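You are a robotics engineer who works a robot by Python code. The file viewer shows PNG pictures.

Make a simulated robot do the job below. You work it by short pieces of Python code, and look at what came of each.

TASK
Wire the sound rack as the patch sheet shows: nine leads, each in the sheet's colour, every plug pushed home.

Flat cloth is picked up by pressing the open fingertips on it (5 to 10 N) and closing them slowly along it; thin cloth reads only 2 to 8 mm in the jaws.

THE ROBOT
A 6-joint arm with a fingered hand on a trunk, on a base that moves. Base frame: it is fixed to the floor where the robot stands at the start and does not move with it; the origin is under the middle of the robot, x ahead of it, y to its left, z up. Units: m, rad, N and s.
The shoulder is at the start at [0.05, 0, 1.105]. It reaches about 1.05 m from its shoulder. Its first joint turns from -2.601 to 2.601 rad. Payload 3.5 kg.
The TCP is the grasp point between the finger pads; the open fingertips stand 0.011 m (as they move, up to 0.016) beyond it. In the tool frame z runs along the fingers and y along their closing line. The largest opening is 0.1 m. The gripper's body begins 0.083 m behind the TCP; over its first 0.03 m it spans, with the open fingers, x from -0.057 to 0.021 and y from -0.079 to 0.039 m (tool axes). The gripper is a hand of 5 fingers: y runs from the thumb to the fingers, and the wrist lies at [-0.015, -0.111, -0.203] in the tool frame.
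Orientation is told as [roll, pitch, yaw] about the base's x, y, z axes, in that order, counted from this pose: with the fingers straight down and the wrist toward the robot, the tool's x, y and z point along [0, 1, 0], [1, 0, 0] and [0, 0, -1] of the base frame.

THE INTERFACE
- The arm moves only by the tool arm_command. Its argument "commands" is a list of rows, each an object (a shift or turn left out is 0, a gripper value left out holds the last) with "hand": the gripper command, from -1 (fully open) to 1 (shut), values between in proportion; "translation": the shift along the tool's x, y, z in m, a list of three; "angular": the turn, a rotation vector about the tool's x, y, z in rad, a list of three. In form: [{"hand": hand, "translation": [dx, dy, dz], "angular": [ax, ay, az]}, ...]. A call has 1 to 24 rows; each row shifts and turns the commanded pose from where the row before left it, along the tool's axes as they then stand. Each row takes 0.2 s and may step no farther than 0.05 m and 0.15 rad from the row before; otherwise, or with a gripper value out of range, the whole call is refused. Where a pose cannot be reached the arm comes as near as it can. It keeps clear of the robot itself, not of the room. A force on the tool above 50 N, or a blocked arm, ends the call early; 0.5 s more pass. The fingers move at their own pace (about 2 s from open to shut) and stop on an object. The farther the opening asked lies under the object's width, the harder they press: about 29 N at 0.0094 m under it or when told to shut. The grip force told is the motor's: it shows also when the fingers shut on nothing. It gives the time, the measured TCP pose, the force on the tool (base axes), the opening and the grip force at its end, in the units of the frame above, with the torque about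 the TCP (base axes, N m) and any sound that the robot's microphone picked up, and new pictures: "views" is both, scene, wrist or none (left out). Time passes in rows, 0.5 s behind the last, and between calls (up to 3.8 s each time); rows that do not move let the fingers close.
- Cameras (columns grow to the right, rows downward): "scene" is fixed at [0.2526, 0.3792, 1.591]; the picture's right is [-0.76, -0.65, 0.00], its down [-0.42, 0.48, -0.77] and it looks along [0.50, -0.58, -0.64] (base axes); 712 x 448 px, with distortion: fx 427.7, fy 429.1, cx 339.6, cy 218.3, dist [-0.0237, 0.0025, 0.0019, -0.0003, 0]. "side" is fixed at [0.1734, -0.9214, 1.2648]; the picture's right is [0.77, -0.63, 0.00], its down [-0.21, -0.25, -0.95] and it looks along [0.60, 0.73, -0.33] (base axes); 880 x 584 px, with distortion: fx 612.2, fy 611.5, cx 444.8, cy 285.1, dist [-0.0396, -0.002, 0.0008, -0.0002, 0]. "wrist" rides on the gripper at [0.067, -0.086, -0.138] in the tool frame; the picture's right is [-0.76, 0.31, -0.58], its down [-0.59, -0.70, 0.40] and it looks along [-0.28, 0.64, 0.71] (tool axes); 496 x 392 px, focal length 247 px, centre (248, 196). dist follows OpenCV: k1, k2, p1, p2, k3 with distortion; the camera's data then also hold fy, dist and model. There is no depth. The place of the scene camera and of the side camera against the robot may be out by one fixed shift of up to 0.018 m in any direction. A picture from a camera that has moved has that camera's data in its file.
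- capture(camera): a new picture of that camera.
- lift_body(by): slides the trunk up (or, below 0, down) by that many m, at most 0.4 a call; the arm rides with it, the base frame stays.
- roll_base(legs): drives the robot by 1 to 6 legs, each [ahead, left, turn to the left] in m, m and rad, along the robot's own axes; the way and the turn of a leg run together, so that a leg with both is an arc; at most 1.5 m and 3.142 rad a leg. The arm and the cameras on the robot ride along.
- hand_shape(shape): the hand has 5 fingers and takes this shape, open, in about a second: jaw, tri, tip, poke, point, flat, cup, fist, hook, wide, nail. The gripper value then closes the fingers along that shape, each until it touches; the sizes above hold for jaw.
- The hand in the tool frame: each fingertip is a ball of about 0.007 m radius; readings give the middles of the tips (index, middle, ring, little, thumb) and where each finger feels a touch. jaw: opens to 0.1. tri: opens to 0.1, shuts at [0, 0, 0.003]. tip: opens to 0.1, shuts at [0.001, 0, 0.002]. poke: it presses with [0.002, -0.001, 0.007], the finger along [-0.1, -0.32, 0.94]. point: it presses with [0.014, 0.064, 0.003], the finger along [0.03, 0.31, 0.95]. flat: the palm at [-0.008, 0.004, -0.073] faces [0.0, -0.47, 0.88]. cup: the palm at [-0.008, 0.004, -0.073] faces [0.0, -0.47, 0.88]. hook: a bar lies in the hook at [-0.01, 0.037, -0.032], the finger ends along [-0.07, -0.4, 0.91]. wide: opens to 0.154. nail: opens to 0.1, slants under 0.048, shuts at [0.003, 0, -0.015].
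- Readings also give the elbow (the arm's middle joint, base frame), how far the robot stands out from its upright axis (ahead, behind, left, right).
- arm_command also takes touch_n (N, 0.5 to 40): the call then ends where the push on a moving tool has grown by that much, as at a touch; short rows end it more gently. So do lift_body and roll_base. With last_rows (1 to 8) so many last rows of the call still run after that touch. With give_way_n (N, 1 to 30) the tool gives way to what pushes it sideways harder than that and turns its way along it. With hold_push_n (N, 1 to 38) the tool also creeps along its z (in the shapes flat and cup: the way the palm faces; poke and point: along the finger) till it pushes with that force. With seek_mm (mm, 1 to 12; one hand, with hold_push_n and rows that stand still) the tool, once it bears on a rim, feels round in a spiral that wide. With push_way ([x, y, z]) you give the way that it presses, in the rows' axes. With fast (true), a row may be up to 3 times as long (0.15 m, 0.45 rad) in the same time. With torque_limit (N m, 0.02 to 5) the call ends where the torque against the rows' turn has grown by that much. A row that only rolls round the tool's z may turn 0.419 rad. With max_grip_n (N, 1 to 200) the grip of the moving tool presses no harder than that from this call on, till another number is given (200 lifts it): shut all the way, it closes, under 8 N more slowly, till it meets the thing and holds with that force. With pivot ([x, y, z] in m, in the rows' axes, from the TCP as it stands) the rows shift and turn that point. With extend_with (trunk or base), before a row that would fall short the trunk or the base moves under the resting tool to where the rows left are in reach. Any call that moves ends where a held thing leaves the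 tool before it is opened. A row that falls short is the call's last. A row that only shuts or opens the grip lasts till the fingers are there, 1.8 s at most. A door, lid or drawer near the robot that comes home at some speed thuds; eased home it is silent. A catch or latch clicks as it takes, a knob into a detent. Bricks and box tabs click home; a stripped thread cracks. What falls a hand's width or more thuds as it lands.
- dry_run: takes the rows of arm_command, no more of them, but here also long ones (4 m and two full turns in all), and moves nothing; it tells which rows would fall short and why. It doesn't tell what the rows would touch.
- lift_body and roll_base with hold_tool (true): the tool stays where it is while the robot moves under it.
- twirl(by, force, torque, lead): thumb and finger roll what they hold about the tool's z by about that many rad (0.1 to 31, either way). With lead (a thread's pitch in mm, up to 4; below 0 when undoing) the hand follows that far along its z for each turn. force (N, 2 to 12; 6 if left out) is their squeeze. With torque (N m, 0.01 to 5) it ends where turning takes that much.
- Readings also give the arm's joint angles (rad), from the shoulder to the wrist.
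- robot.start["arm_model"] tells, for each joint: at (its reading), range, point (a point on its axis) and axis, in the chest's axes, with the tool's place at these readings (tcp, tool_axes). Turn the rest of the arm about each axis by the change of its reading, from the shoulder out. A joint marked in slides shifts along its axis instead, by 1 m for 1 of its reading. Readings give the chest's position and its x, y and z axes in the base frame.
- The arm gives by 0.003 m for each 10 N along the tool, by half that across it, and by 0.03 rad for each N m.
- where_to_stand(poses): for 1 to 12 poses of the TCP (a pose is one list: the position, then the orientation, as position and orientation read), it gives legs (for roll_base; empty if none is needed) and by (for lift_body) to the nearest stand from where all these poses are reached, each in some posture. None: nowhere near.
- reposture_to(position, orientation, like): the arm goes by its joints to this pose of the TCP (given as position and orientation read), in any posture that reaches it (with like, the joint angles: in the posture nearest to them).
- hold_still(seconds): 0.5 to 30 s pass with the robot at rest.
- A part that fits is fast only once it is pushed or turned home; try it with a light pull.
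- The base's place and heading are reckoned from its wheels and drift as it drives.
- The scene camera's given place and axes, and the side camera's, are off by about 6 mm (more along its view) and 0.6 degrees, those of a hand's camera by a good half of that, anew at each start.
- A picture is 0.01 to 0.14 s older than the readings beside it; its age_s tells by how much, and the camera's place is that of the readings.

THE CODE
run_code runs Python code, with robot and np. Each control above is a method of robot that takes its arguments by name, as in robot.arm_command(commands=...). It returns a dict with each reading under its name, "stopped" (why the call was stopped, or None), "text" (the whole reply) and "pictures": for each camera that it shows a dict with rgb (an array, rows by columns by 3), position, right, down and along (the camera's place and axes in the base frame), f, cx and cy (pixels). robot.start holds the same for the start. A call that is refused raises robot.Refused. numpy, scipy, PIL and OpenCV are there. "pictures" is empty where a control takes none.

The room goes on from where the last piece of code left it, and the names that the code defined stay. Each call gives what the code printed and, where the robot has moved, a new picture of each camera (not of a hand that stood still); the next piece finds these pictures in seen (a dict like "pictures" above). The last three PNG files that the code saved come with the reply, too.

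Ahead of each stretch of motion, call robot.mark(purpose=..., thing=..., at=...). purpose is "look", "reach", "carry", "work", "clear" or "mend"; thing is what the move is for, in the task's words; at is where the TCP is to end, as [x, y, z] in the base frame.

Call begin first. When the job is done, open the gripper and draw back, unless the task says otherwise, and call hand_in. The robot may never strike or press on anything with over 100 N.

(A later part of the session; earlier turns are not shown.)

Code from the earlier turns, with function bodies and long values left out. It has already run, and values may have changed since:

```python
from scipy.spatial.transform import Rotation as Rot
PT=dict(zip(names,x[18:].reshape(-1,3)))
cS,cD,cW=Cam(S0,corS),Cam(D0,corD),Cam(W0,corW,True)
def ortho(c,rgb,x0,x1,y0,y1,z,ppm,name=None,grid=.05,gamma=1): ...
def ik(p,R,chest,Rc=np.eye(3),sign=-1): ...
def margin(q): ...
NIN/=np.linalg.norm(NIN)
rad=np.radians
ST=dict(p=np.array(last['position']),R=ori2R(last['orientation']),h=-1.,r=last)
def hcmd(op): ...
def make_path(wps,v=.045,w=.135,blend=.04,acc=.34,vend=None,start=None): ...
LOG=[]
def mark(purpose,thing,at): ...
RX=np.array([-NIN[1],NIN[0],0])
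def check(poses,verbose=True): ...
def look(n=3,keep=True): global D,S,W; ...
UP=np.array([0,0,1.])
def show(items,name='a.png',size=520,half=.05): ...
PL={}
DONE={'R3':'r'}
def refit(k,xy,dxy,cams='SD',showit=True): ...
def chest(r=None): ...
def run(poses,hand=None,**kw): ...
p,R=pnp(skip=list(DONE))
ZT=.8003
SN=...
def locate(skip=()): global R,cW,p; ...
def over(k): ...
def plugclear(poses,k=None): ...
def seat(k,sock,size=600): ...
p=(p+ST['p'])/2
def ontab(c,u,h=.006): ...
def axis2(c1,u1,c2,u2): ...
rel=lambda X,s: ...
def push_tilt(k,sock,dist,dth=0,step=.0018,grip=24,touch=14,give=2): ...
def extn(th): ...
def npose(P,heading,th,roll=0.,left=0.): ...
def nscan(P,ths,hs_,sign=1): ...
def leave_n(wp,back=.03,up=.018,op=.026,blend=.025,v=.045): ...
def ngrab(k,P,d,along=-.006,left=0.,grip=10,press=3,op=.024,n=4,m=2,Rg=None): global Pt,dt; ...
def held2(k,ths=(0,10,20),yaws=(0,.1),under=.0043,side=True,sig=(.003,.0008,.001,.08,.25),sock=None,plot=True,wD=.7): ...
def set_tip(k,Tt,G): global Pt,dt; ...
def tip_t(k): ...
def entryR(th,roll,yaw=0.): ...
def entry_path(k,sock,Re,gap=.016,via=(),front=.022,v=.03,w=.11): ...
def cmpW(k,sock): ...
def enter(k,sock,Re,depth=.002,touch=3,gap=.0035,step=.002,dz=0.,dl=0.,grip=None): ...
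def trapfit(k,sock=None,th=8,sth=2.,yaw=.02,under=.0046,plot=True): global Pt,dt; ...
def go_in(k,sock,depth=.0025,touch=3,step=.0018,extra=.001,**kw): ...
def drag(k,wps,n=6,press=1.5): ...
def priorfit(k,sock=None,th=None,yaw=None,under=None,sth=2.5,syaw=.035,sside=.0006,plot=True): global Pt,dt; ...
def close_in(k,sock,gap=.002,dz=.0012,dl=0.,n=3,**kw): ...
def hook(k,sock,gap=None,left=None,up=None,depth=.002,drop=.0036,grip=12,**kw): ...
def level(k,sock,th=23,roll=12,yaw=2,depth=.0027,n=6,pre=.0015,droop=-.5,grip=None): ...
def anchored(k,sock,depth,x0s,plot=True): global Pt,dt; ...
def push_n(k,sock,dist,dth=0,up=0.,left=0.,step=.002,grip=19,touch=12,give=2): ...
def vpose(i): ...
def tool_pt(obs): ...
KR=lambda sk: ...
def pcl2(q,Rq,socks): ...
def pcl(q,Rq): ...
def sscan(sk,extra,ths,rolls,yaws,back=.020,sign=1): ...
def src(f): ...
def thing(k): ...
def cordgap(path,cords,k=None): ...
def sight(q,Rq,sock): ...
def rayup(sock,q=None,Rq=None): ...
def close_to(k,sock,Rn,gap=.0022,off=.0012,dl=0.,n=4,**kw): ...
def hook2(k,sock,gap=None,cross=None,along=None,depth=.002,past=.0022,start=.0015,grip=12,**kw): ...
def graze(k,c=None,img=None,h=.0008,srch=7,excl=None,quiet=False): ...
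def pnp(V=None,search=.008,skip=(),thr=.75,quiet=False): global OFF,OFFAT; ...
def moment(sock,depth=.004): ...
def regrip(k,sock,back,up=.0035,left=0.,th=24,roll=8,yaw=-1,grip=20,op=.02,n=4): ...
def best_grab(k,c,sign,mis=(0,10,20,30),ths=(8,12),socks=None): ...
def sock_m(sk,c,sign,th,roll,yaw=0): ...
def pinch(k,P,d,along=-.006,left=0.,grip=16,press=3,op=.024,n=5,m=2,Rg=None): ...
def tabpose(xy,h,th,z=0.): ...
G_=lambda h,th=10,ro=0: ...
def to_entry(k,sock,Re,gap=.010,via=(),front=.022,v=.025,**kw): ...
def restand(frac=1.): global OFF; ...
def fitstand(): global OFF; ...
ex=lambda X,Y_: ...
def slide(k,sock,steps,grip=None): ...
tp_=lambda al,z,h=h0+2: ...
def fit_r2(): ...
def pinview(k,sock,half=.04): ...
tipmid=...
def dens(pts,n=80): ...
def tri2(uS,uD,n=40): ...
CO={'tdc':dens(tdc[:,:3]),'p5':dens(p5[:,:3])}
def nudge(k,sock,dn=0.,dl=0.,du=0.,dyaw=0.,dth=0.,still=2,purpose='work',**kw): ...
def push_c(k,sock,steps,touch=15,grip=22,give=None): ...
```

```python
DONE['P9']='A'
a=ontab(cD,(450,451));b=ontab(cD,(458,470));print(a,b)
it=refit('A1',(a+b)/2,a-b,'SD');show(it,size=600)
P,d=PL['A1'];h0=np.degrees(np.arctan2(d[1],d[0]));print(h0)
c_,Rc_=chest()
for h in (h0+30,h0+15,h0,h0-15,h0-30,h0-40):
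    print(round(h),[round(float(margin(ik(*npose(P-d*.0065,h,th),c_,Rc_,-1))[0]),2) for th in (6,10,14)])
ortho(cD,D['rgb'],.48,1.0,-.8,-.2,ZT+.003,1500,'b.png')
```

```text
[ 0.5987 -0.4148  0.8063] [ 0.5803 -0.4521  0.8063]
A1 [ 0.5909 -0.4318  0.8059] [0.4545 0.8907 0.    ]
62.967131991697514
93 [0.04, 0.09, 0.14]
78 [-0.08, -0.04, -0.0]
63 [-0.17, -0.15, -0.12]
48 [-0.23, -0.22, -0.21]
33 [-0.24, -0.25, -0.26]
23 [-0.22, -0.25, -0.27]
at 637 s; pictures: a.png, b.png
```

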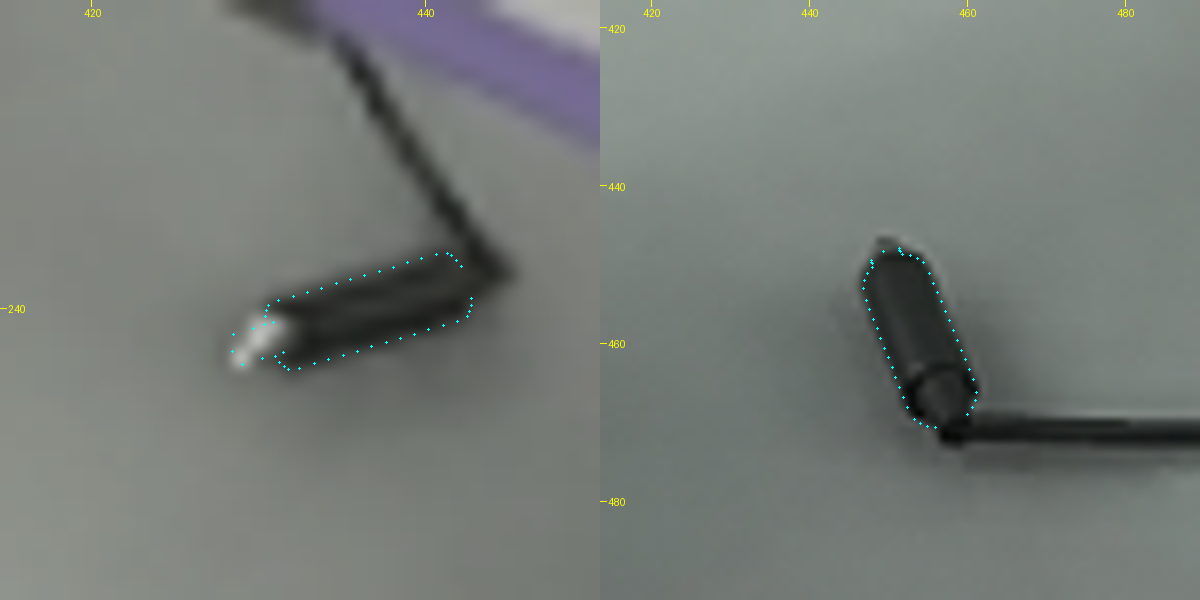

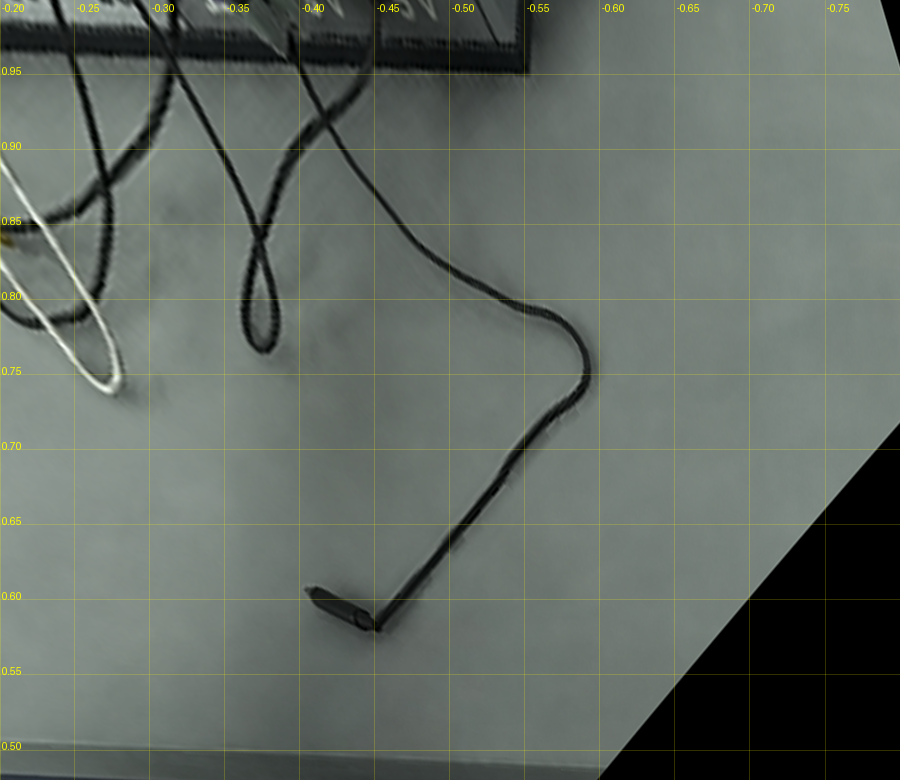

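```python
print(LOG[234]['fingertips'],LOG[233]['fingertips'],[ (i,LOG[i]['time']) for i in (232,233,234,235)])
for ro in (0,3,5):
  for h in (78,83,88):
    print(ro,h,[[round(float(margin(ik(npose(P-d*.0065,h,th,roll=rad(ro))[0]+[0,0,dz],npose(P-d*.0065,h,th,roll=rad(ro))[1],c_,Rc_,-1))[0]),2) for dz in (0,.011)] for th in (10,13)])
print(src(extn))
```

```text
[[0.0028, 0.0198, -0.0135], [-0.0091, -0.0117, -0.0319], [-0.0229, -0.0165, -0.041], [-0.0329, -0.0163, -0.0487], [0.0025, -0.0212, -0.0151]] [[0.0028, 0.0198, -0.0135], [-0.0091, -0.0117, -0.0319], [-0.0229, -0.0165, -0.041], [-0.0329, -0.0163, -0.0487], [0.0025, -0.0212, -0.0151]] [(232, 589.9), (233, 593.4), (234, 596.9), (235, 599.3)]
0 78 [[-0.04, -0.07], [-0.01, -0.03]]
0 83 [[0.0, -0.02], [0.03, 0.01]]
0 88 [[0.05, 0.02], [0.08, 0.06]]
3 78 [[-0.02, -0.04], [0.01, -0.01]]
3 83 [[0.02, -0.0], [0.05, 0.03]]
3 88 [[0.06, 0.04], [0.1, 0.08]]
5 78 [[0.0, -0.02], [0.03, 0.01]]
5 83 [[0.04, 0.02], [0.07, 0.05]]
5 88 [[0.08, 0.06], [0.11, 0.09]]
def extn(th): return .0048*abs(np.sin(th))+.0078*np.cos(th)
at 637 s; pictures: none, as the robot has not moved
```

```python
pg,Rg=npose(P-d*.006,88,12,roll=rad(1))
wps=[(np.array([.865,-.47,.90]),G_(12,20,2)),(np.array([.78,-.49,.905]),G_(55,13)),(np.array([.68,-.47,.88]),G_(92,12)),(pg+[.012,-.006,.04],G_(90,12,1)),(pg+[0,0,.011],Rg)]
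path=leave_n(wps,op=.029)
print([round(float(margin(ik(q,Rq,c_,Rc_,-1))[0]),2) for q,Rq in path])
cordgap(path[2:12],CO)
```

```text
20 rows; margin 0.051 (joint 3, row 19) max step [0.04 0.06 0.   0.03 0.14 0.08 0.25] end [ 0.83  1.15  0.    0.01  0.73 -0.94 -1.11] | table 0.015 (19, 12) rack 0.017 (0, 1)
gap to seated plugs 0.049, pin to rack 9.000
[0.49, 0.5, 0.5, 0.55, 0.64, 0.67, 0.7, 0.72, 0.7, 0.63, 0.58, 0.54, 0.52, 0.49, 0.44, 0.41, 0.39, 0.38, 0.31, 0.17, 0.08, 0.06, 0.05]
[ 0.946 -0.439  0.839]  tdc   13 s20 t[ -4. -24.  36.]  p5   14 s 8 t[-19.  12.  10.]
[ 0.937 -0.439  0.845]  tdc   13 s14 t[-16. -27.  -4.]  p5   16 s 8 t[-14.   9.  20.]
[ 0.919 -0.439  0.855]  tdc    7 s13 t[-10. -18.  -4.]  p5   23 s 7 t[-15.   9.  29.]
[ 0.903 -0.447  0.868]  tdc   17 s13 t[ -4. -24.  19.]  p5   39 s 7 t[-5.  5. 50.]
[ 0.883 -0.459  0.885]  tdc   32 s12 t[ -6. -40.  20.]  p5   50 s 0 t[-24.  14.  53.]
[ 0.865 -0.469  0.898]  tdc   52 s12 t[ 12. -46.  45.]  p5   64 s 0 t[-9.  9. 73.]
[ 0.85  -0.474  0.901]  tdc   63 s12 t[ 22. -41.  60.]  p5   71 s 0 t[ 3.  7. 81.]
[ 0.835 -0.477  0.902]  tdc   74 s12 t[ 31. -34.  73.]  p5   78 s 0 t[15.  9. 86.]
[ 0.82  -0.481  0.903]  tdc   84 s12 t[ 38. -29.  85.]  p5   86 s 0 t[28. 14. 90.]
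[ 0.805 -0.484  0.904]  tdc   94 s12 t[ 42. -24.  95.]  p5   95 s 0 t[39. 28. 93.]
at 637 s; pictures: none, as the robot has not moved
```

```python
ST['p']=ST['p']+np.array([.003,0,-.0005])
path=leave_n(wps,op=.029);h=hcmd(.022);h2=hcmd(.029)
mark('clear','black lead',path[3][0]);run(path[:3],[1.,h,h],max_grip_n=14)
mark('reach',thing('A1'),path[-1][0]);run(path[3:],[h]*5+[h2]*(len(path)-8))
robot.capture(camera='wrist');P,d=over('A1')
```

```text
20 rows; margin 0.051 (joint 3, row 19) max step [0.04 0.06 0.   0.03 0.14 0.08 0.25] end [ 0.83  1.15  0.    0.01  0.73 -0.94 -1.11] | table 0.015 (19, 12) rack 0.017 (0, 1)
gap to seated plugs 0.049, pin to rack 9.000
t 637.9 stop: - | p [ 0.9465 -0.4401  0.8376] err [ 0.2 -0.7 -1.4] F [-0.7, 0.4, -0.3] open 0.015 grip 0.1
t 643.0 stop: - | p [ 0.5882 -0.4359  0.8047] err [-0.2  1.3  0.3] F [-0.7, 0.3, 0.5] open 0.0287 grip 0.1
no rings; offset [0. 0. 0.]
true-cmd mm [-0.2  1.3  0.3] mrad [-3.  2. -1.]
planned plug from pinch along/left/up mm [  4.8  -0.8 -14.4] turn 0.0
seen plug from pinch along/left/up mm [  5.3  -1.1 -14.4] turn 0.005
at 643 s; pictures: scene, wrist, side, a.png
```

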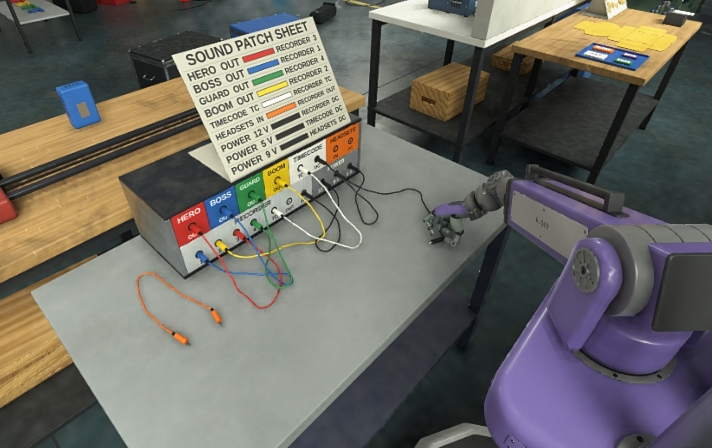

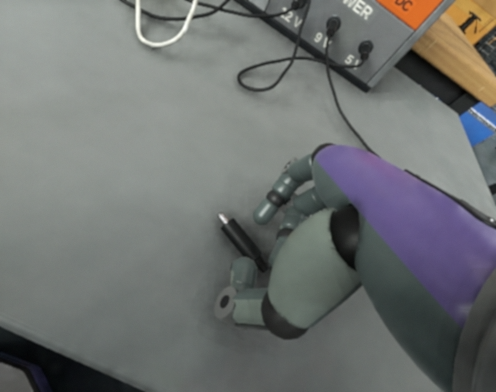

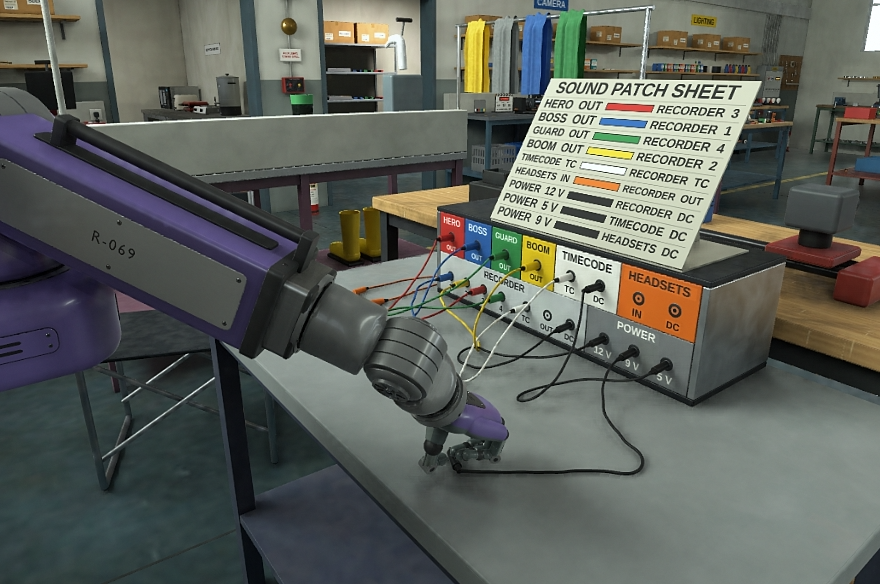

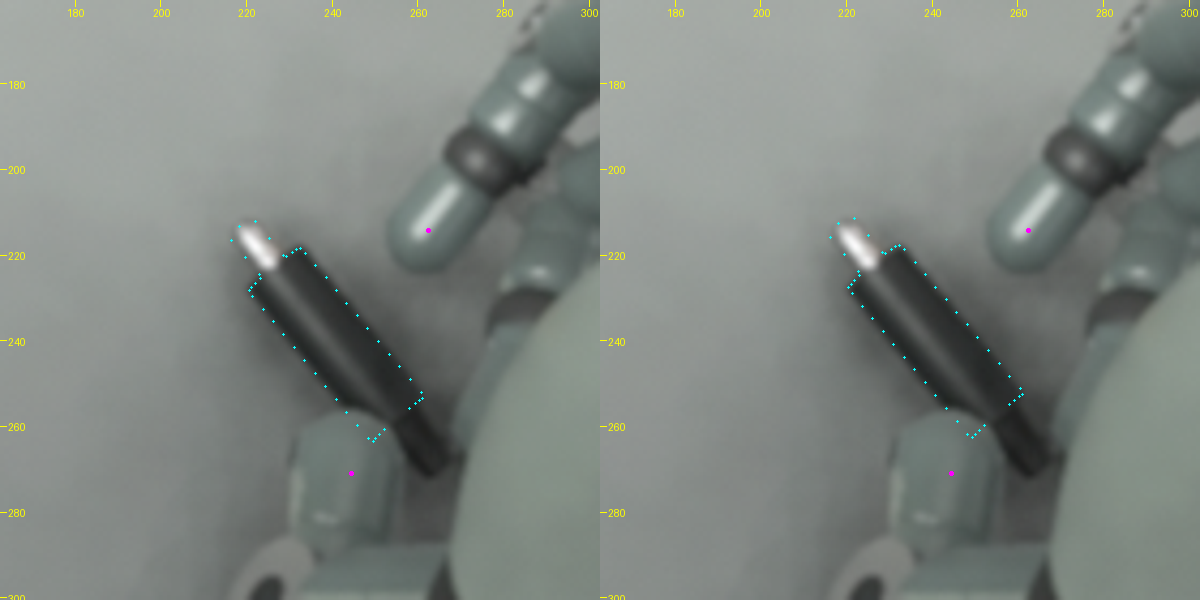

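```python
ngrab('A1',P,d,along=-.005,grip=16,op=.029,n=5)
```

```text
t 645.4 stop: - | p [ 0.5899 -0.4357  0.7914] err [ 0.6  0.4 -2. ] F [0.1, -0.4, 1.1] open 0.0073 grip 8.8
    mean force: [0.74, 0.04, 3.6]
    touch: [[0.0043, 0.0054, -0.0156], -, -, -, [0.0017, -0.0064, -0.0161]]
tips [0.0042, 0.0086, -0.0153] [0.0027, -0.0119, -0.0158]
no rings; offset [0. 0. 0.]
true-cmd mm [ 0.6  0.4 -2. ] mrad [-0.  0.  0.]
in hand [ 0.0078 -0.0007 -0.0132] [0.9716 0.1257 0.2006] under the tips by 1.5 mm
tips along from centre [-0.0027, -0.0069] heights [0.0068 0.0073]
at 645 s; pictures: scene, wrist, side, a.png
```

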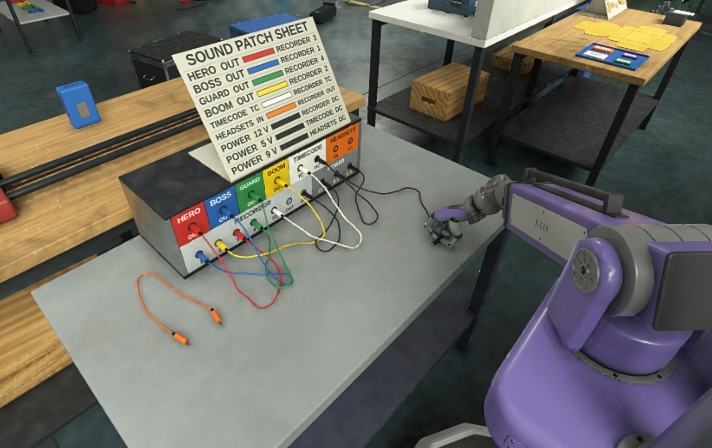

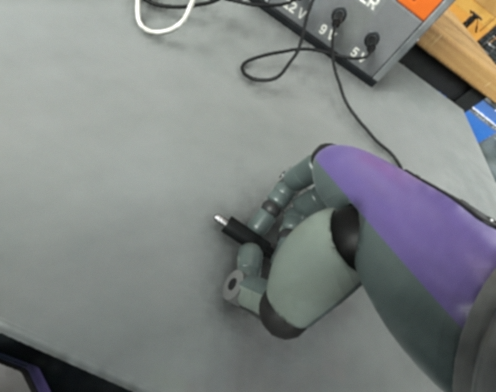

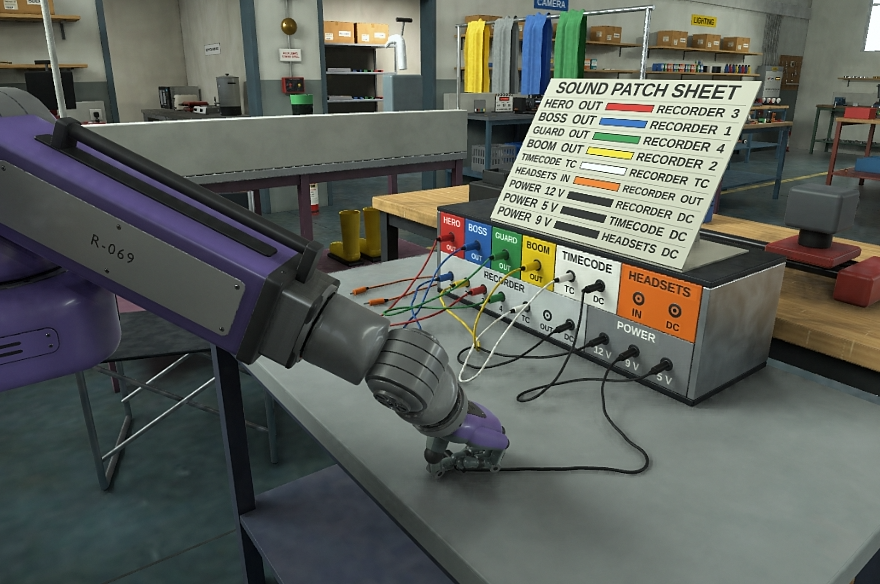

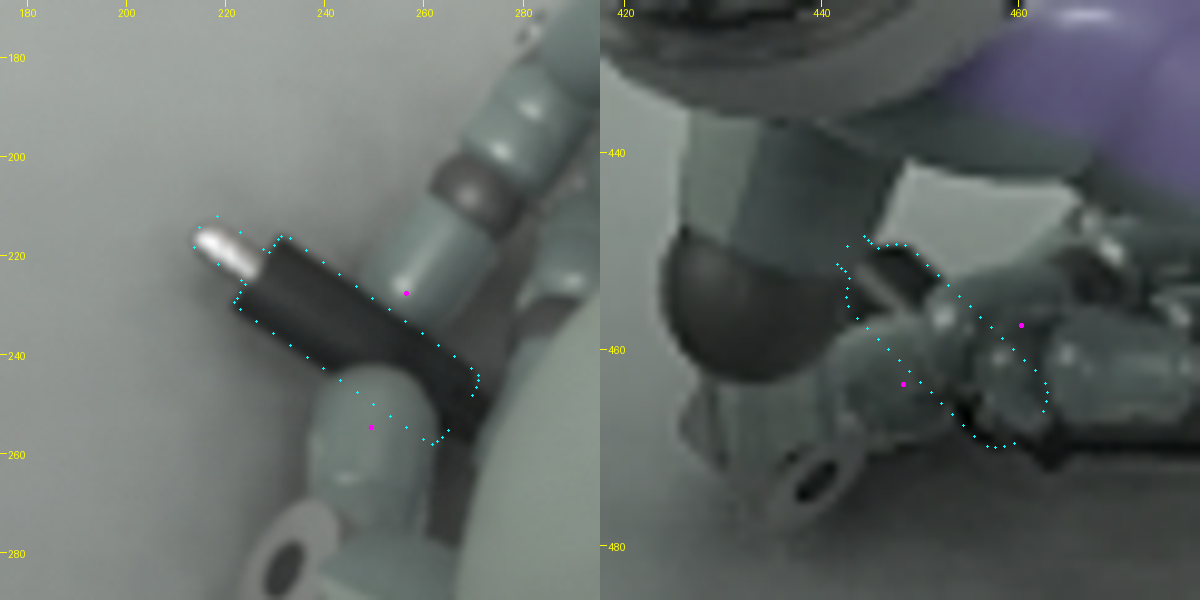

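```python
sscan('HDC',[],(18,21,24),(0,5,10),(1,),sign=-1)
p0=ST['p'].copy();R0_=ST['R']
Re=entryR(20,7,-3)
pe=PT['HDC']-NIN*.055+UP*.001-Re@tip_t('A1')
path=make_path([(p0+[.006,-.002,.025],R0_),(np.array([.67,-.465,.865]),G_(88,12)),(np.array([.77,-.50,.915]),G_(45,15,3)),(pe,Re)],v=.035,w=.125,blend=.03,acc=.22);check(path);plugclear(path,'A1')
print([round(float(margin(ik(q,Rq,c_,Rc_,-1))[0]),2) for q,Rq in path]);print(pe)
```

```text
HDC with []
y  1 t 18  |r  0 m 0.43 rack 14 pl 79 P5  / 1 |r  5 m 0.41 rack 14 pl 79 P5  / 0 |r 10 m 0.39 rack 14 pl 78 P5  / 0
y  1 t 21  |r  0 m 0.47 rack 15 pl 79 P5  / 1 |r  5 m 0.45 rack 14 pl 79 P5  / 0 |r 10 m 0.43 rack 14 pl 78 P5  / 0
y  1 t 24  |r  0 m 0.51 rack 15 pl 79 P5  / 1 |r  5 m 0.49 rack 15 pl 79 P5  / 0 |r 10 m 0.47 rack 15 pl 78 P5  / 0
21 rows; margin 0.056 (joint 3, row 1) max step [0.03 0.04 0.   0.02 0.11 0.06 0.21] end [ 0.36  1.45  0.    0.19 -0.5  -1.05  1.6 ] | table 0.010 (0, 12) rack 0.076 (20, 1)
gap to seated plugs 0.077, pin to rack 0.055
[0.07, 0.06, 0.1, 0.17, 0.26, 0.31, 0.32, 0.34, 0.37, 0.4, 0.44, 0.49, 0.52, 0.57, 0.62, 0.68, 0.76, 0.78, 0.77, 0.73, 0.71]
[ 0.8735 -0.4923  0.9228]
at 645 s; pictures: none, as the robot has not moved
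```

```python
mark('carry',thing('A1')+' to '+SN['HDC'],path[-1][0]);r=run(path,1.,max_grip_n=14);print(r['fingertips'][0],r['fingertips'][4])
robot.capture(camera='wrist');locate()
Pt,dt=held2('A1',ths=(5,12,19),yaws=(0.05,),side=False,under=.002,sig=(.003,.0008,.001,.08,.12),sock='HDC')
```

```text
t 650.1 stop: - | p [ 0.8749 -0.494   0.9226] err [ 1.4 -1.7 -0.2] F [0.0, 0.4, -0.5] open 0.0046 grip 14.3
    touch: [[0.0043, 0.0052, -0.0141], -, -, -, [0.0039, -0.0066, -0.0129]]
[0.0042, 0.0086, -0.0153] [0.003, -0.0109, -0.0151]
pnp ['HIN', 'HDC'] offset [-0.4  0.6 -0.3] [ 0.  -0.1 -0.1] rms px 0.00 bad []
true-cmd mm [ 1.  -1.  -0.6] mrad [-4.  2. -1.]
-2.481 along -5.3 side 0.3 under 2.5 yaw 0.058 theta_rel 14.2
-2.481 along -5.3 side 0.3 under 2.5 yaw 0.058 theta_rel 14.2
-2.481 along -5.4 side 0.2 under 2.5 yaw 0.062 theta_rel 14.5
tip: gap 52.6 left 0.9 up -2.0 mm; axis left -0.122 up 0.091
at 650 s; pictures: scene, wrist, side, a.png
```

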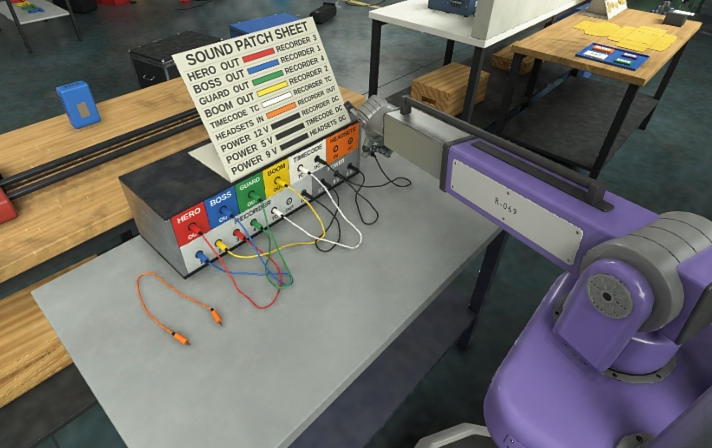

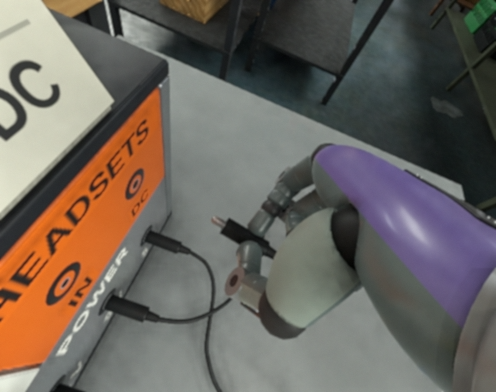

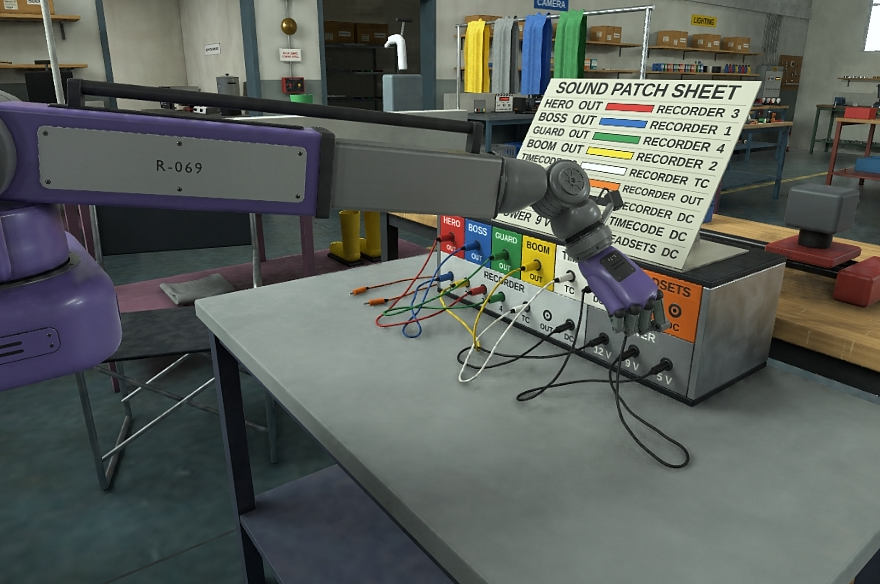

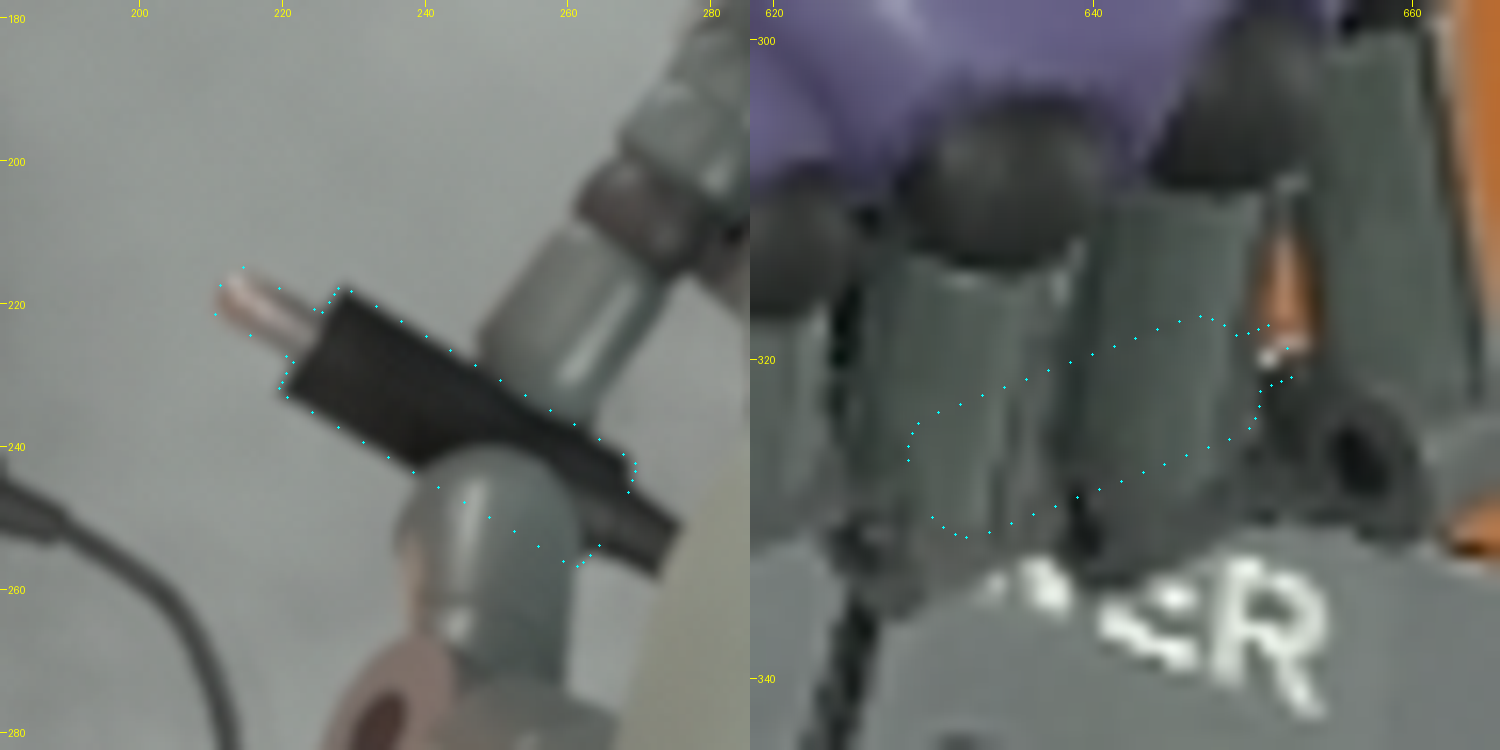

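```python
to_entry('A1','HDC',entryR(21,7,3.5),gap=.0065,front=.015,th=14,under=.0027)
```

```text
5 rows; margin 0.543 (joint 3, row 4) max step [0.   0.   0.   0.01 0.03 0.03 0.05] end [ 0.36  1.46  0.    0.22 -0.44 -0.99  1.48] | table 0.135 (0, 7) rack 0.029 (4, 0)
gap to seated plugs 0.071, pin to rack 0.007
axis left -0.011 up 0.110 sight (np.float64(190.1), 'TDC')
t 652.2 stop: - | p [ 0.9192 -0.4995  0.9243] err [-0.6 -0.6 -0.7] F [-0.8, 0.8, -0.4] open 0.0045 grip 14.1
    touch: [[0.0035, 0.005, -0.0139], -, -, -, [0.0024, -0.0062, -0.0132]]
[0.0058, 0.0092, -0.0163] [0.003, -0.0109, -0.0151]
pnp ['HIN', 'HDC'] offset [ 0.2  0.6 -0.6] [ 0.1 -0.1 -0.6] rms px 0.04 bad []
true-cmd mm [-0.4 -0.  -1.3] mrad [1. 6. 6.]
-2.501 along -4.7 side -0.1 under 3.3 yaw 0.061 theta_rel 14.2
tip: gap 7.3 left 0.6 up -0.3 mm; axis left -0.008 up 0.104
lens [ 26.6  69.  145.8]
at 652 s; pictures: scene, wrist, side, a.png
```

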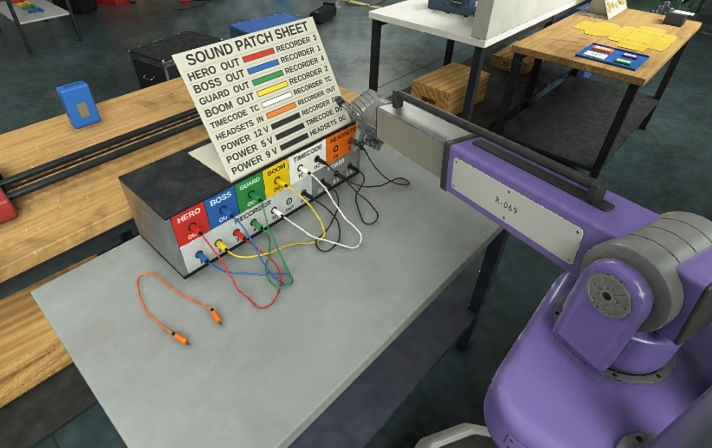

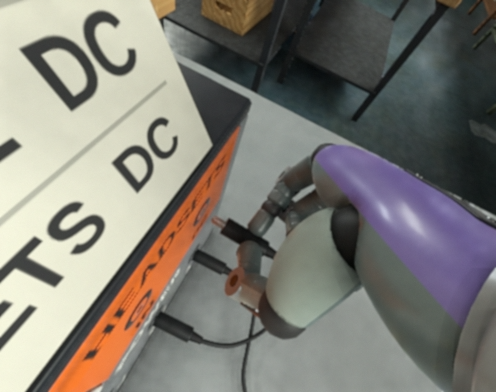

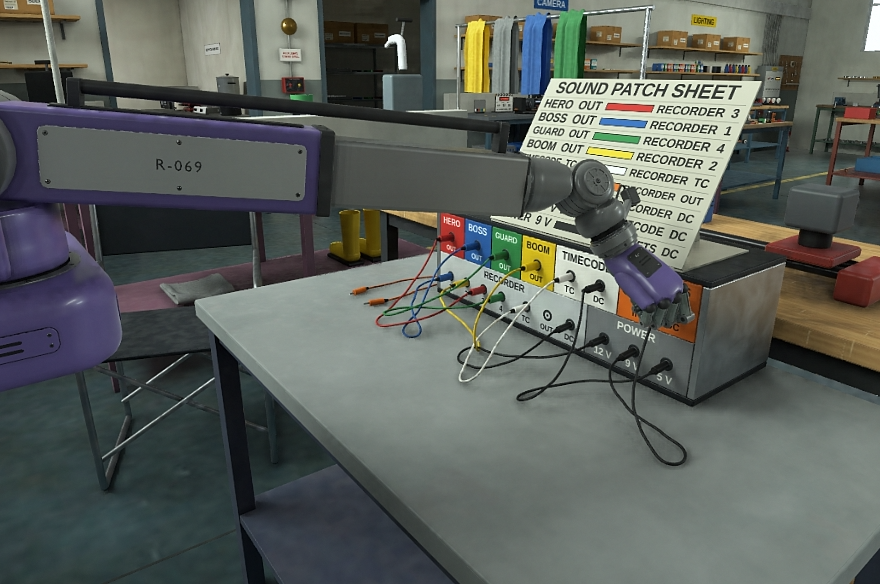

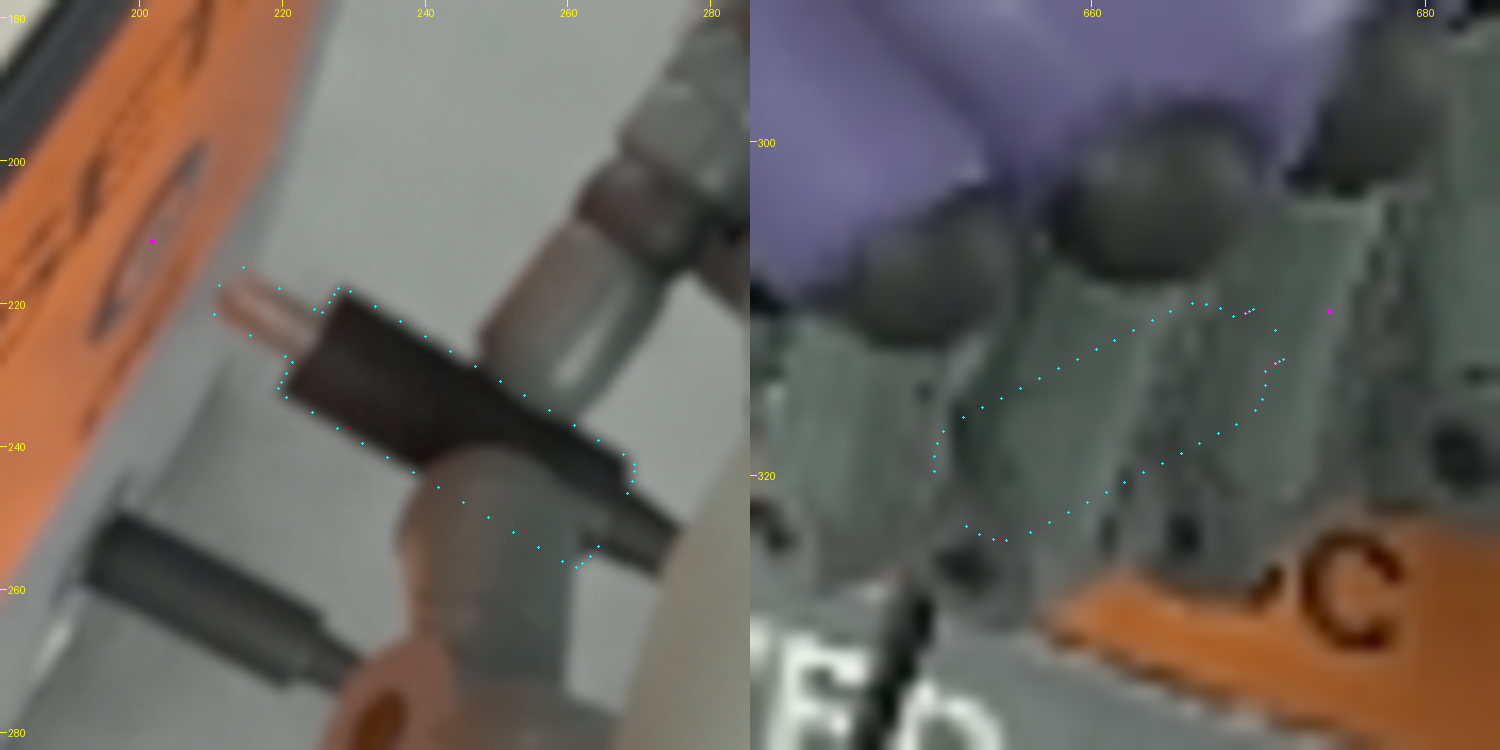

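```python
close_to('A1','HDC',entryR(21,7,3.5),gap=.002,off=.0017,n=3,th=14,under=.0033,sth=1.5)
```

```text
1 rows; margin 0.523 (joint 3, row 0) max step [0.01 0.   0.   0.   0.01 0.   0.02] end [ 0.36  1.46  0.    0.23 -0.45 -0.99  1.49] | table 0.138 (0, 7) rack 0.023 (0, 0)
t 653.3 stop: - | p [ 0.9258 -0.4991  0.9271] err [ 0.6 -0.2  0.4] F [-0.5, 0.0, -0.7] open 0.0051 grip 6.2
    touch: [[0.0041, 0.0066, -0.013], -, -, -, [0.0026, -0.0049, -0.0122]]
tips [0.0042, 0.0115, -0.0151] [0.004, -0.0114, -0.0158]
pnp ['HIN'] offset [-1.4 -0.2 -0.7] [ 0.   0.  -0.1] rms px 0.01 bad []
true-cmd mm [-0.8 -0.4 -0.3] mrad [3. 0. 0.]
by the joints: tip: gap 0.9 left 1.0 up 2.8 mm; axis left -0.019 up 0.115
-2.46 along -5.1 side 0.1 under 3.6 yaw 0.109 theta_rel 13.1
tip: gap 2.2 left -2.4 up 2.4 mm; axis left -0.070 up 0.128
lens [ 22.6  68.5 148.7]
at 653 s; pictures: scene, wrist, side, a.png
```

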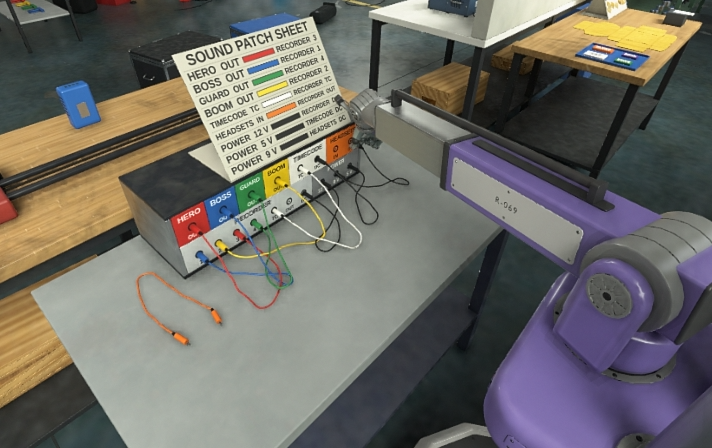

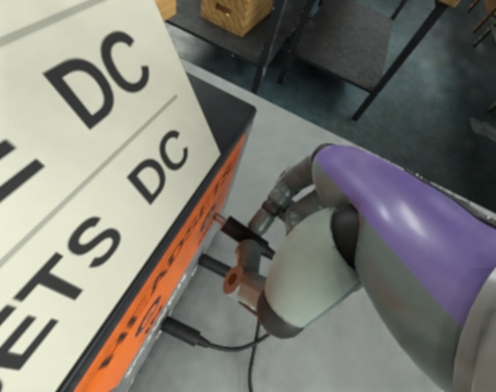

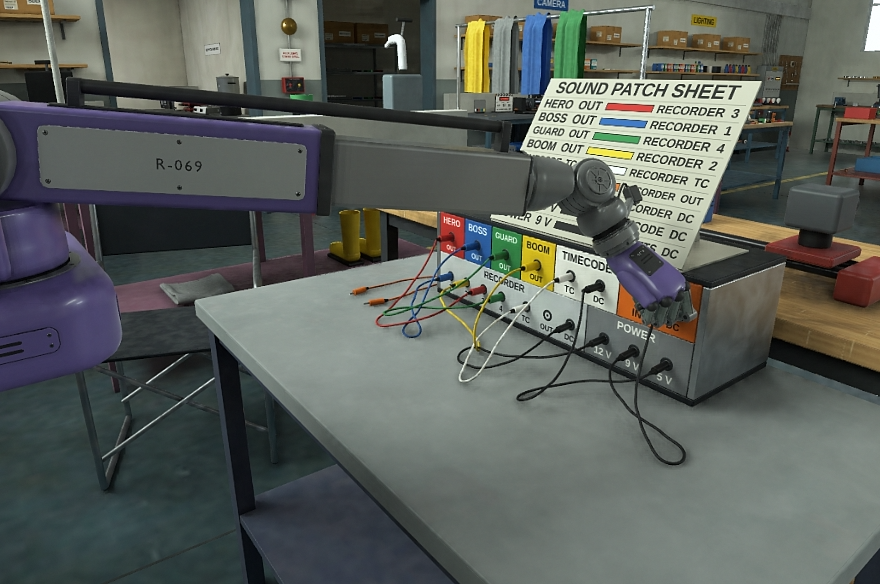

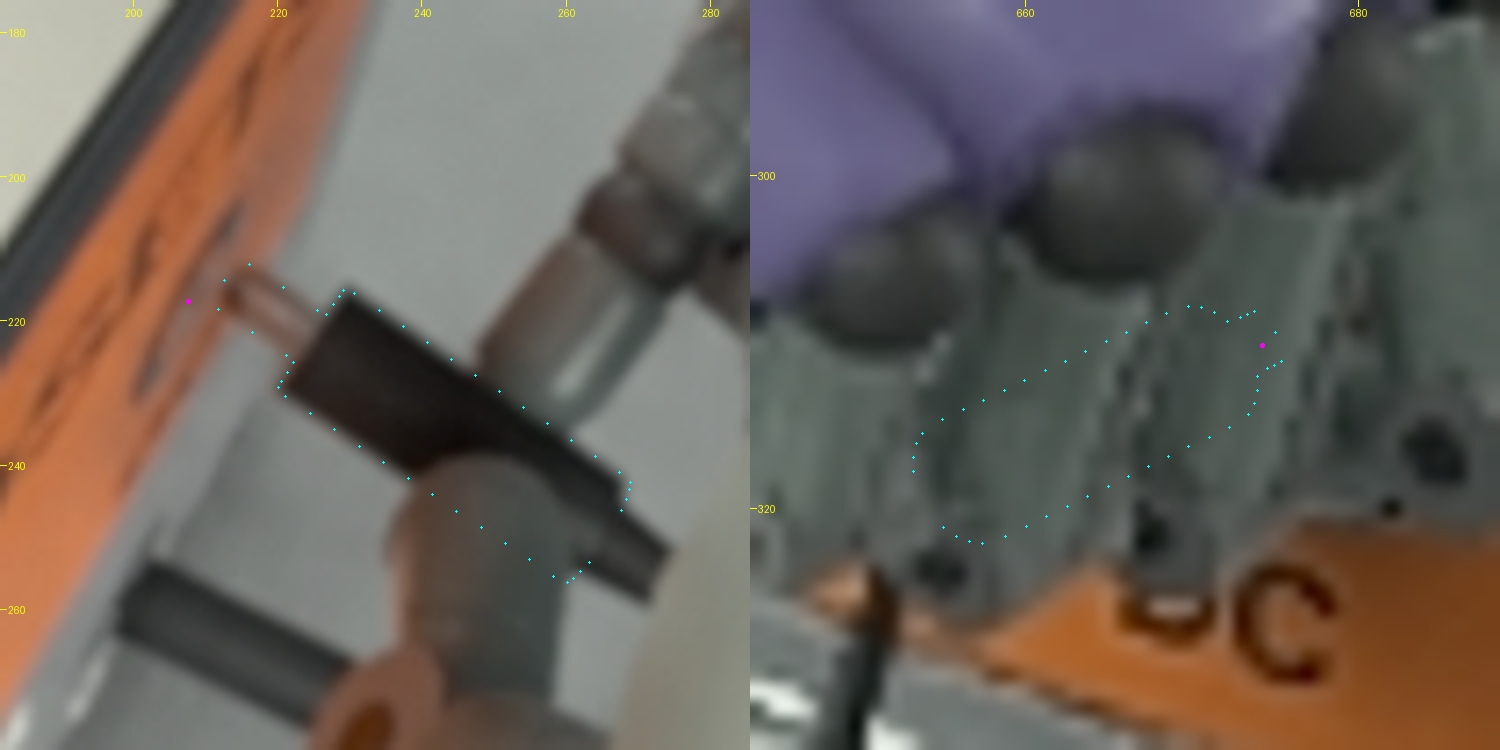

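```python
u=rayup('HDC');v=np.cross(u,NIN);v*=np.sign(v@RX);e=p+R@tip_t('A1')-PT['HDC'];print((e@v),(e@u))
# sideways first, then the usual sweep
q=ST['p']-v*(e@v)*.9
_run=run
def run(poses,hand=None,**kw):
    return _run([(q,poses[0][1])]+list(poses),hand,**kw)
try: hook2('A1','HDC',start=.0017,past=.0013,depth=.0022,grip=6.5,th=13.5,under=.0035,sth=2.5)
finally: run=_run
moment('HDC')
```

```text
-0.0031648237785984966 0.0011922558250205696
gap 2.2 cross -3.2 along 1.2
t 654.8 stop: - | p [ 0.9284 -0.4981  0.9222] err [-1.3 -0.8 -0.9] F [-1.7, 0.1, -1.3] open 0.0064 grip 5.2
    touch: [[0.0053, 0.0064, -0.0133], -, -, -, [0.0024, -0.0046, -0.012]]
tips [0.0042, 0.0115, -0.0151] [0.0026, -0.0107, -0.0167] [-0.01, -0.04, 0.0]
pnp ['HIN'] offset [ 0.7  0.7 -0.6] [-0.1 -0.   0.1] rms px 0.01 bad []
true-cmd mm [-0.7 -0.2 -1.5] mrad [ 3. -2. -0.]
by the joints: tip: gap -0.3 left -1.3 up -2.4 mm; axis left -0.070 up 0.130
-2.42 along -5.0 side -0.4 under 4.0 yaw 0.107 theta_rel 13.0
tip: gap -1.4 left -0.1 up -2.6 mm; axis left -0.069 up 0.132
F [-1.7  0.1 -1.3] moment at the socket: pitch -0.049 yaw 0.005
at 655 s; pictures: scene, wrist, side, a.png
```

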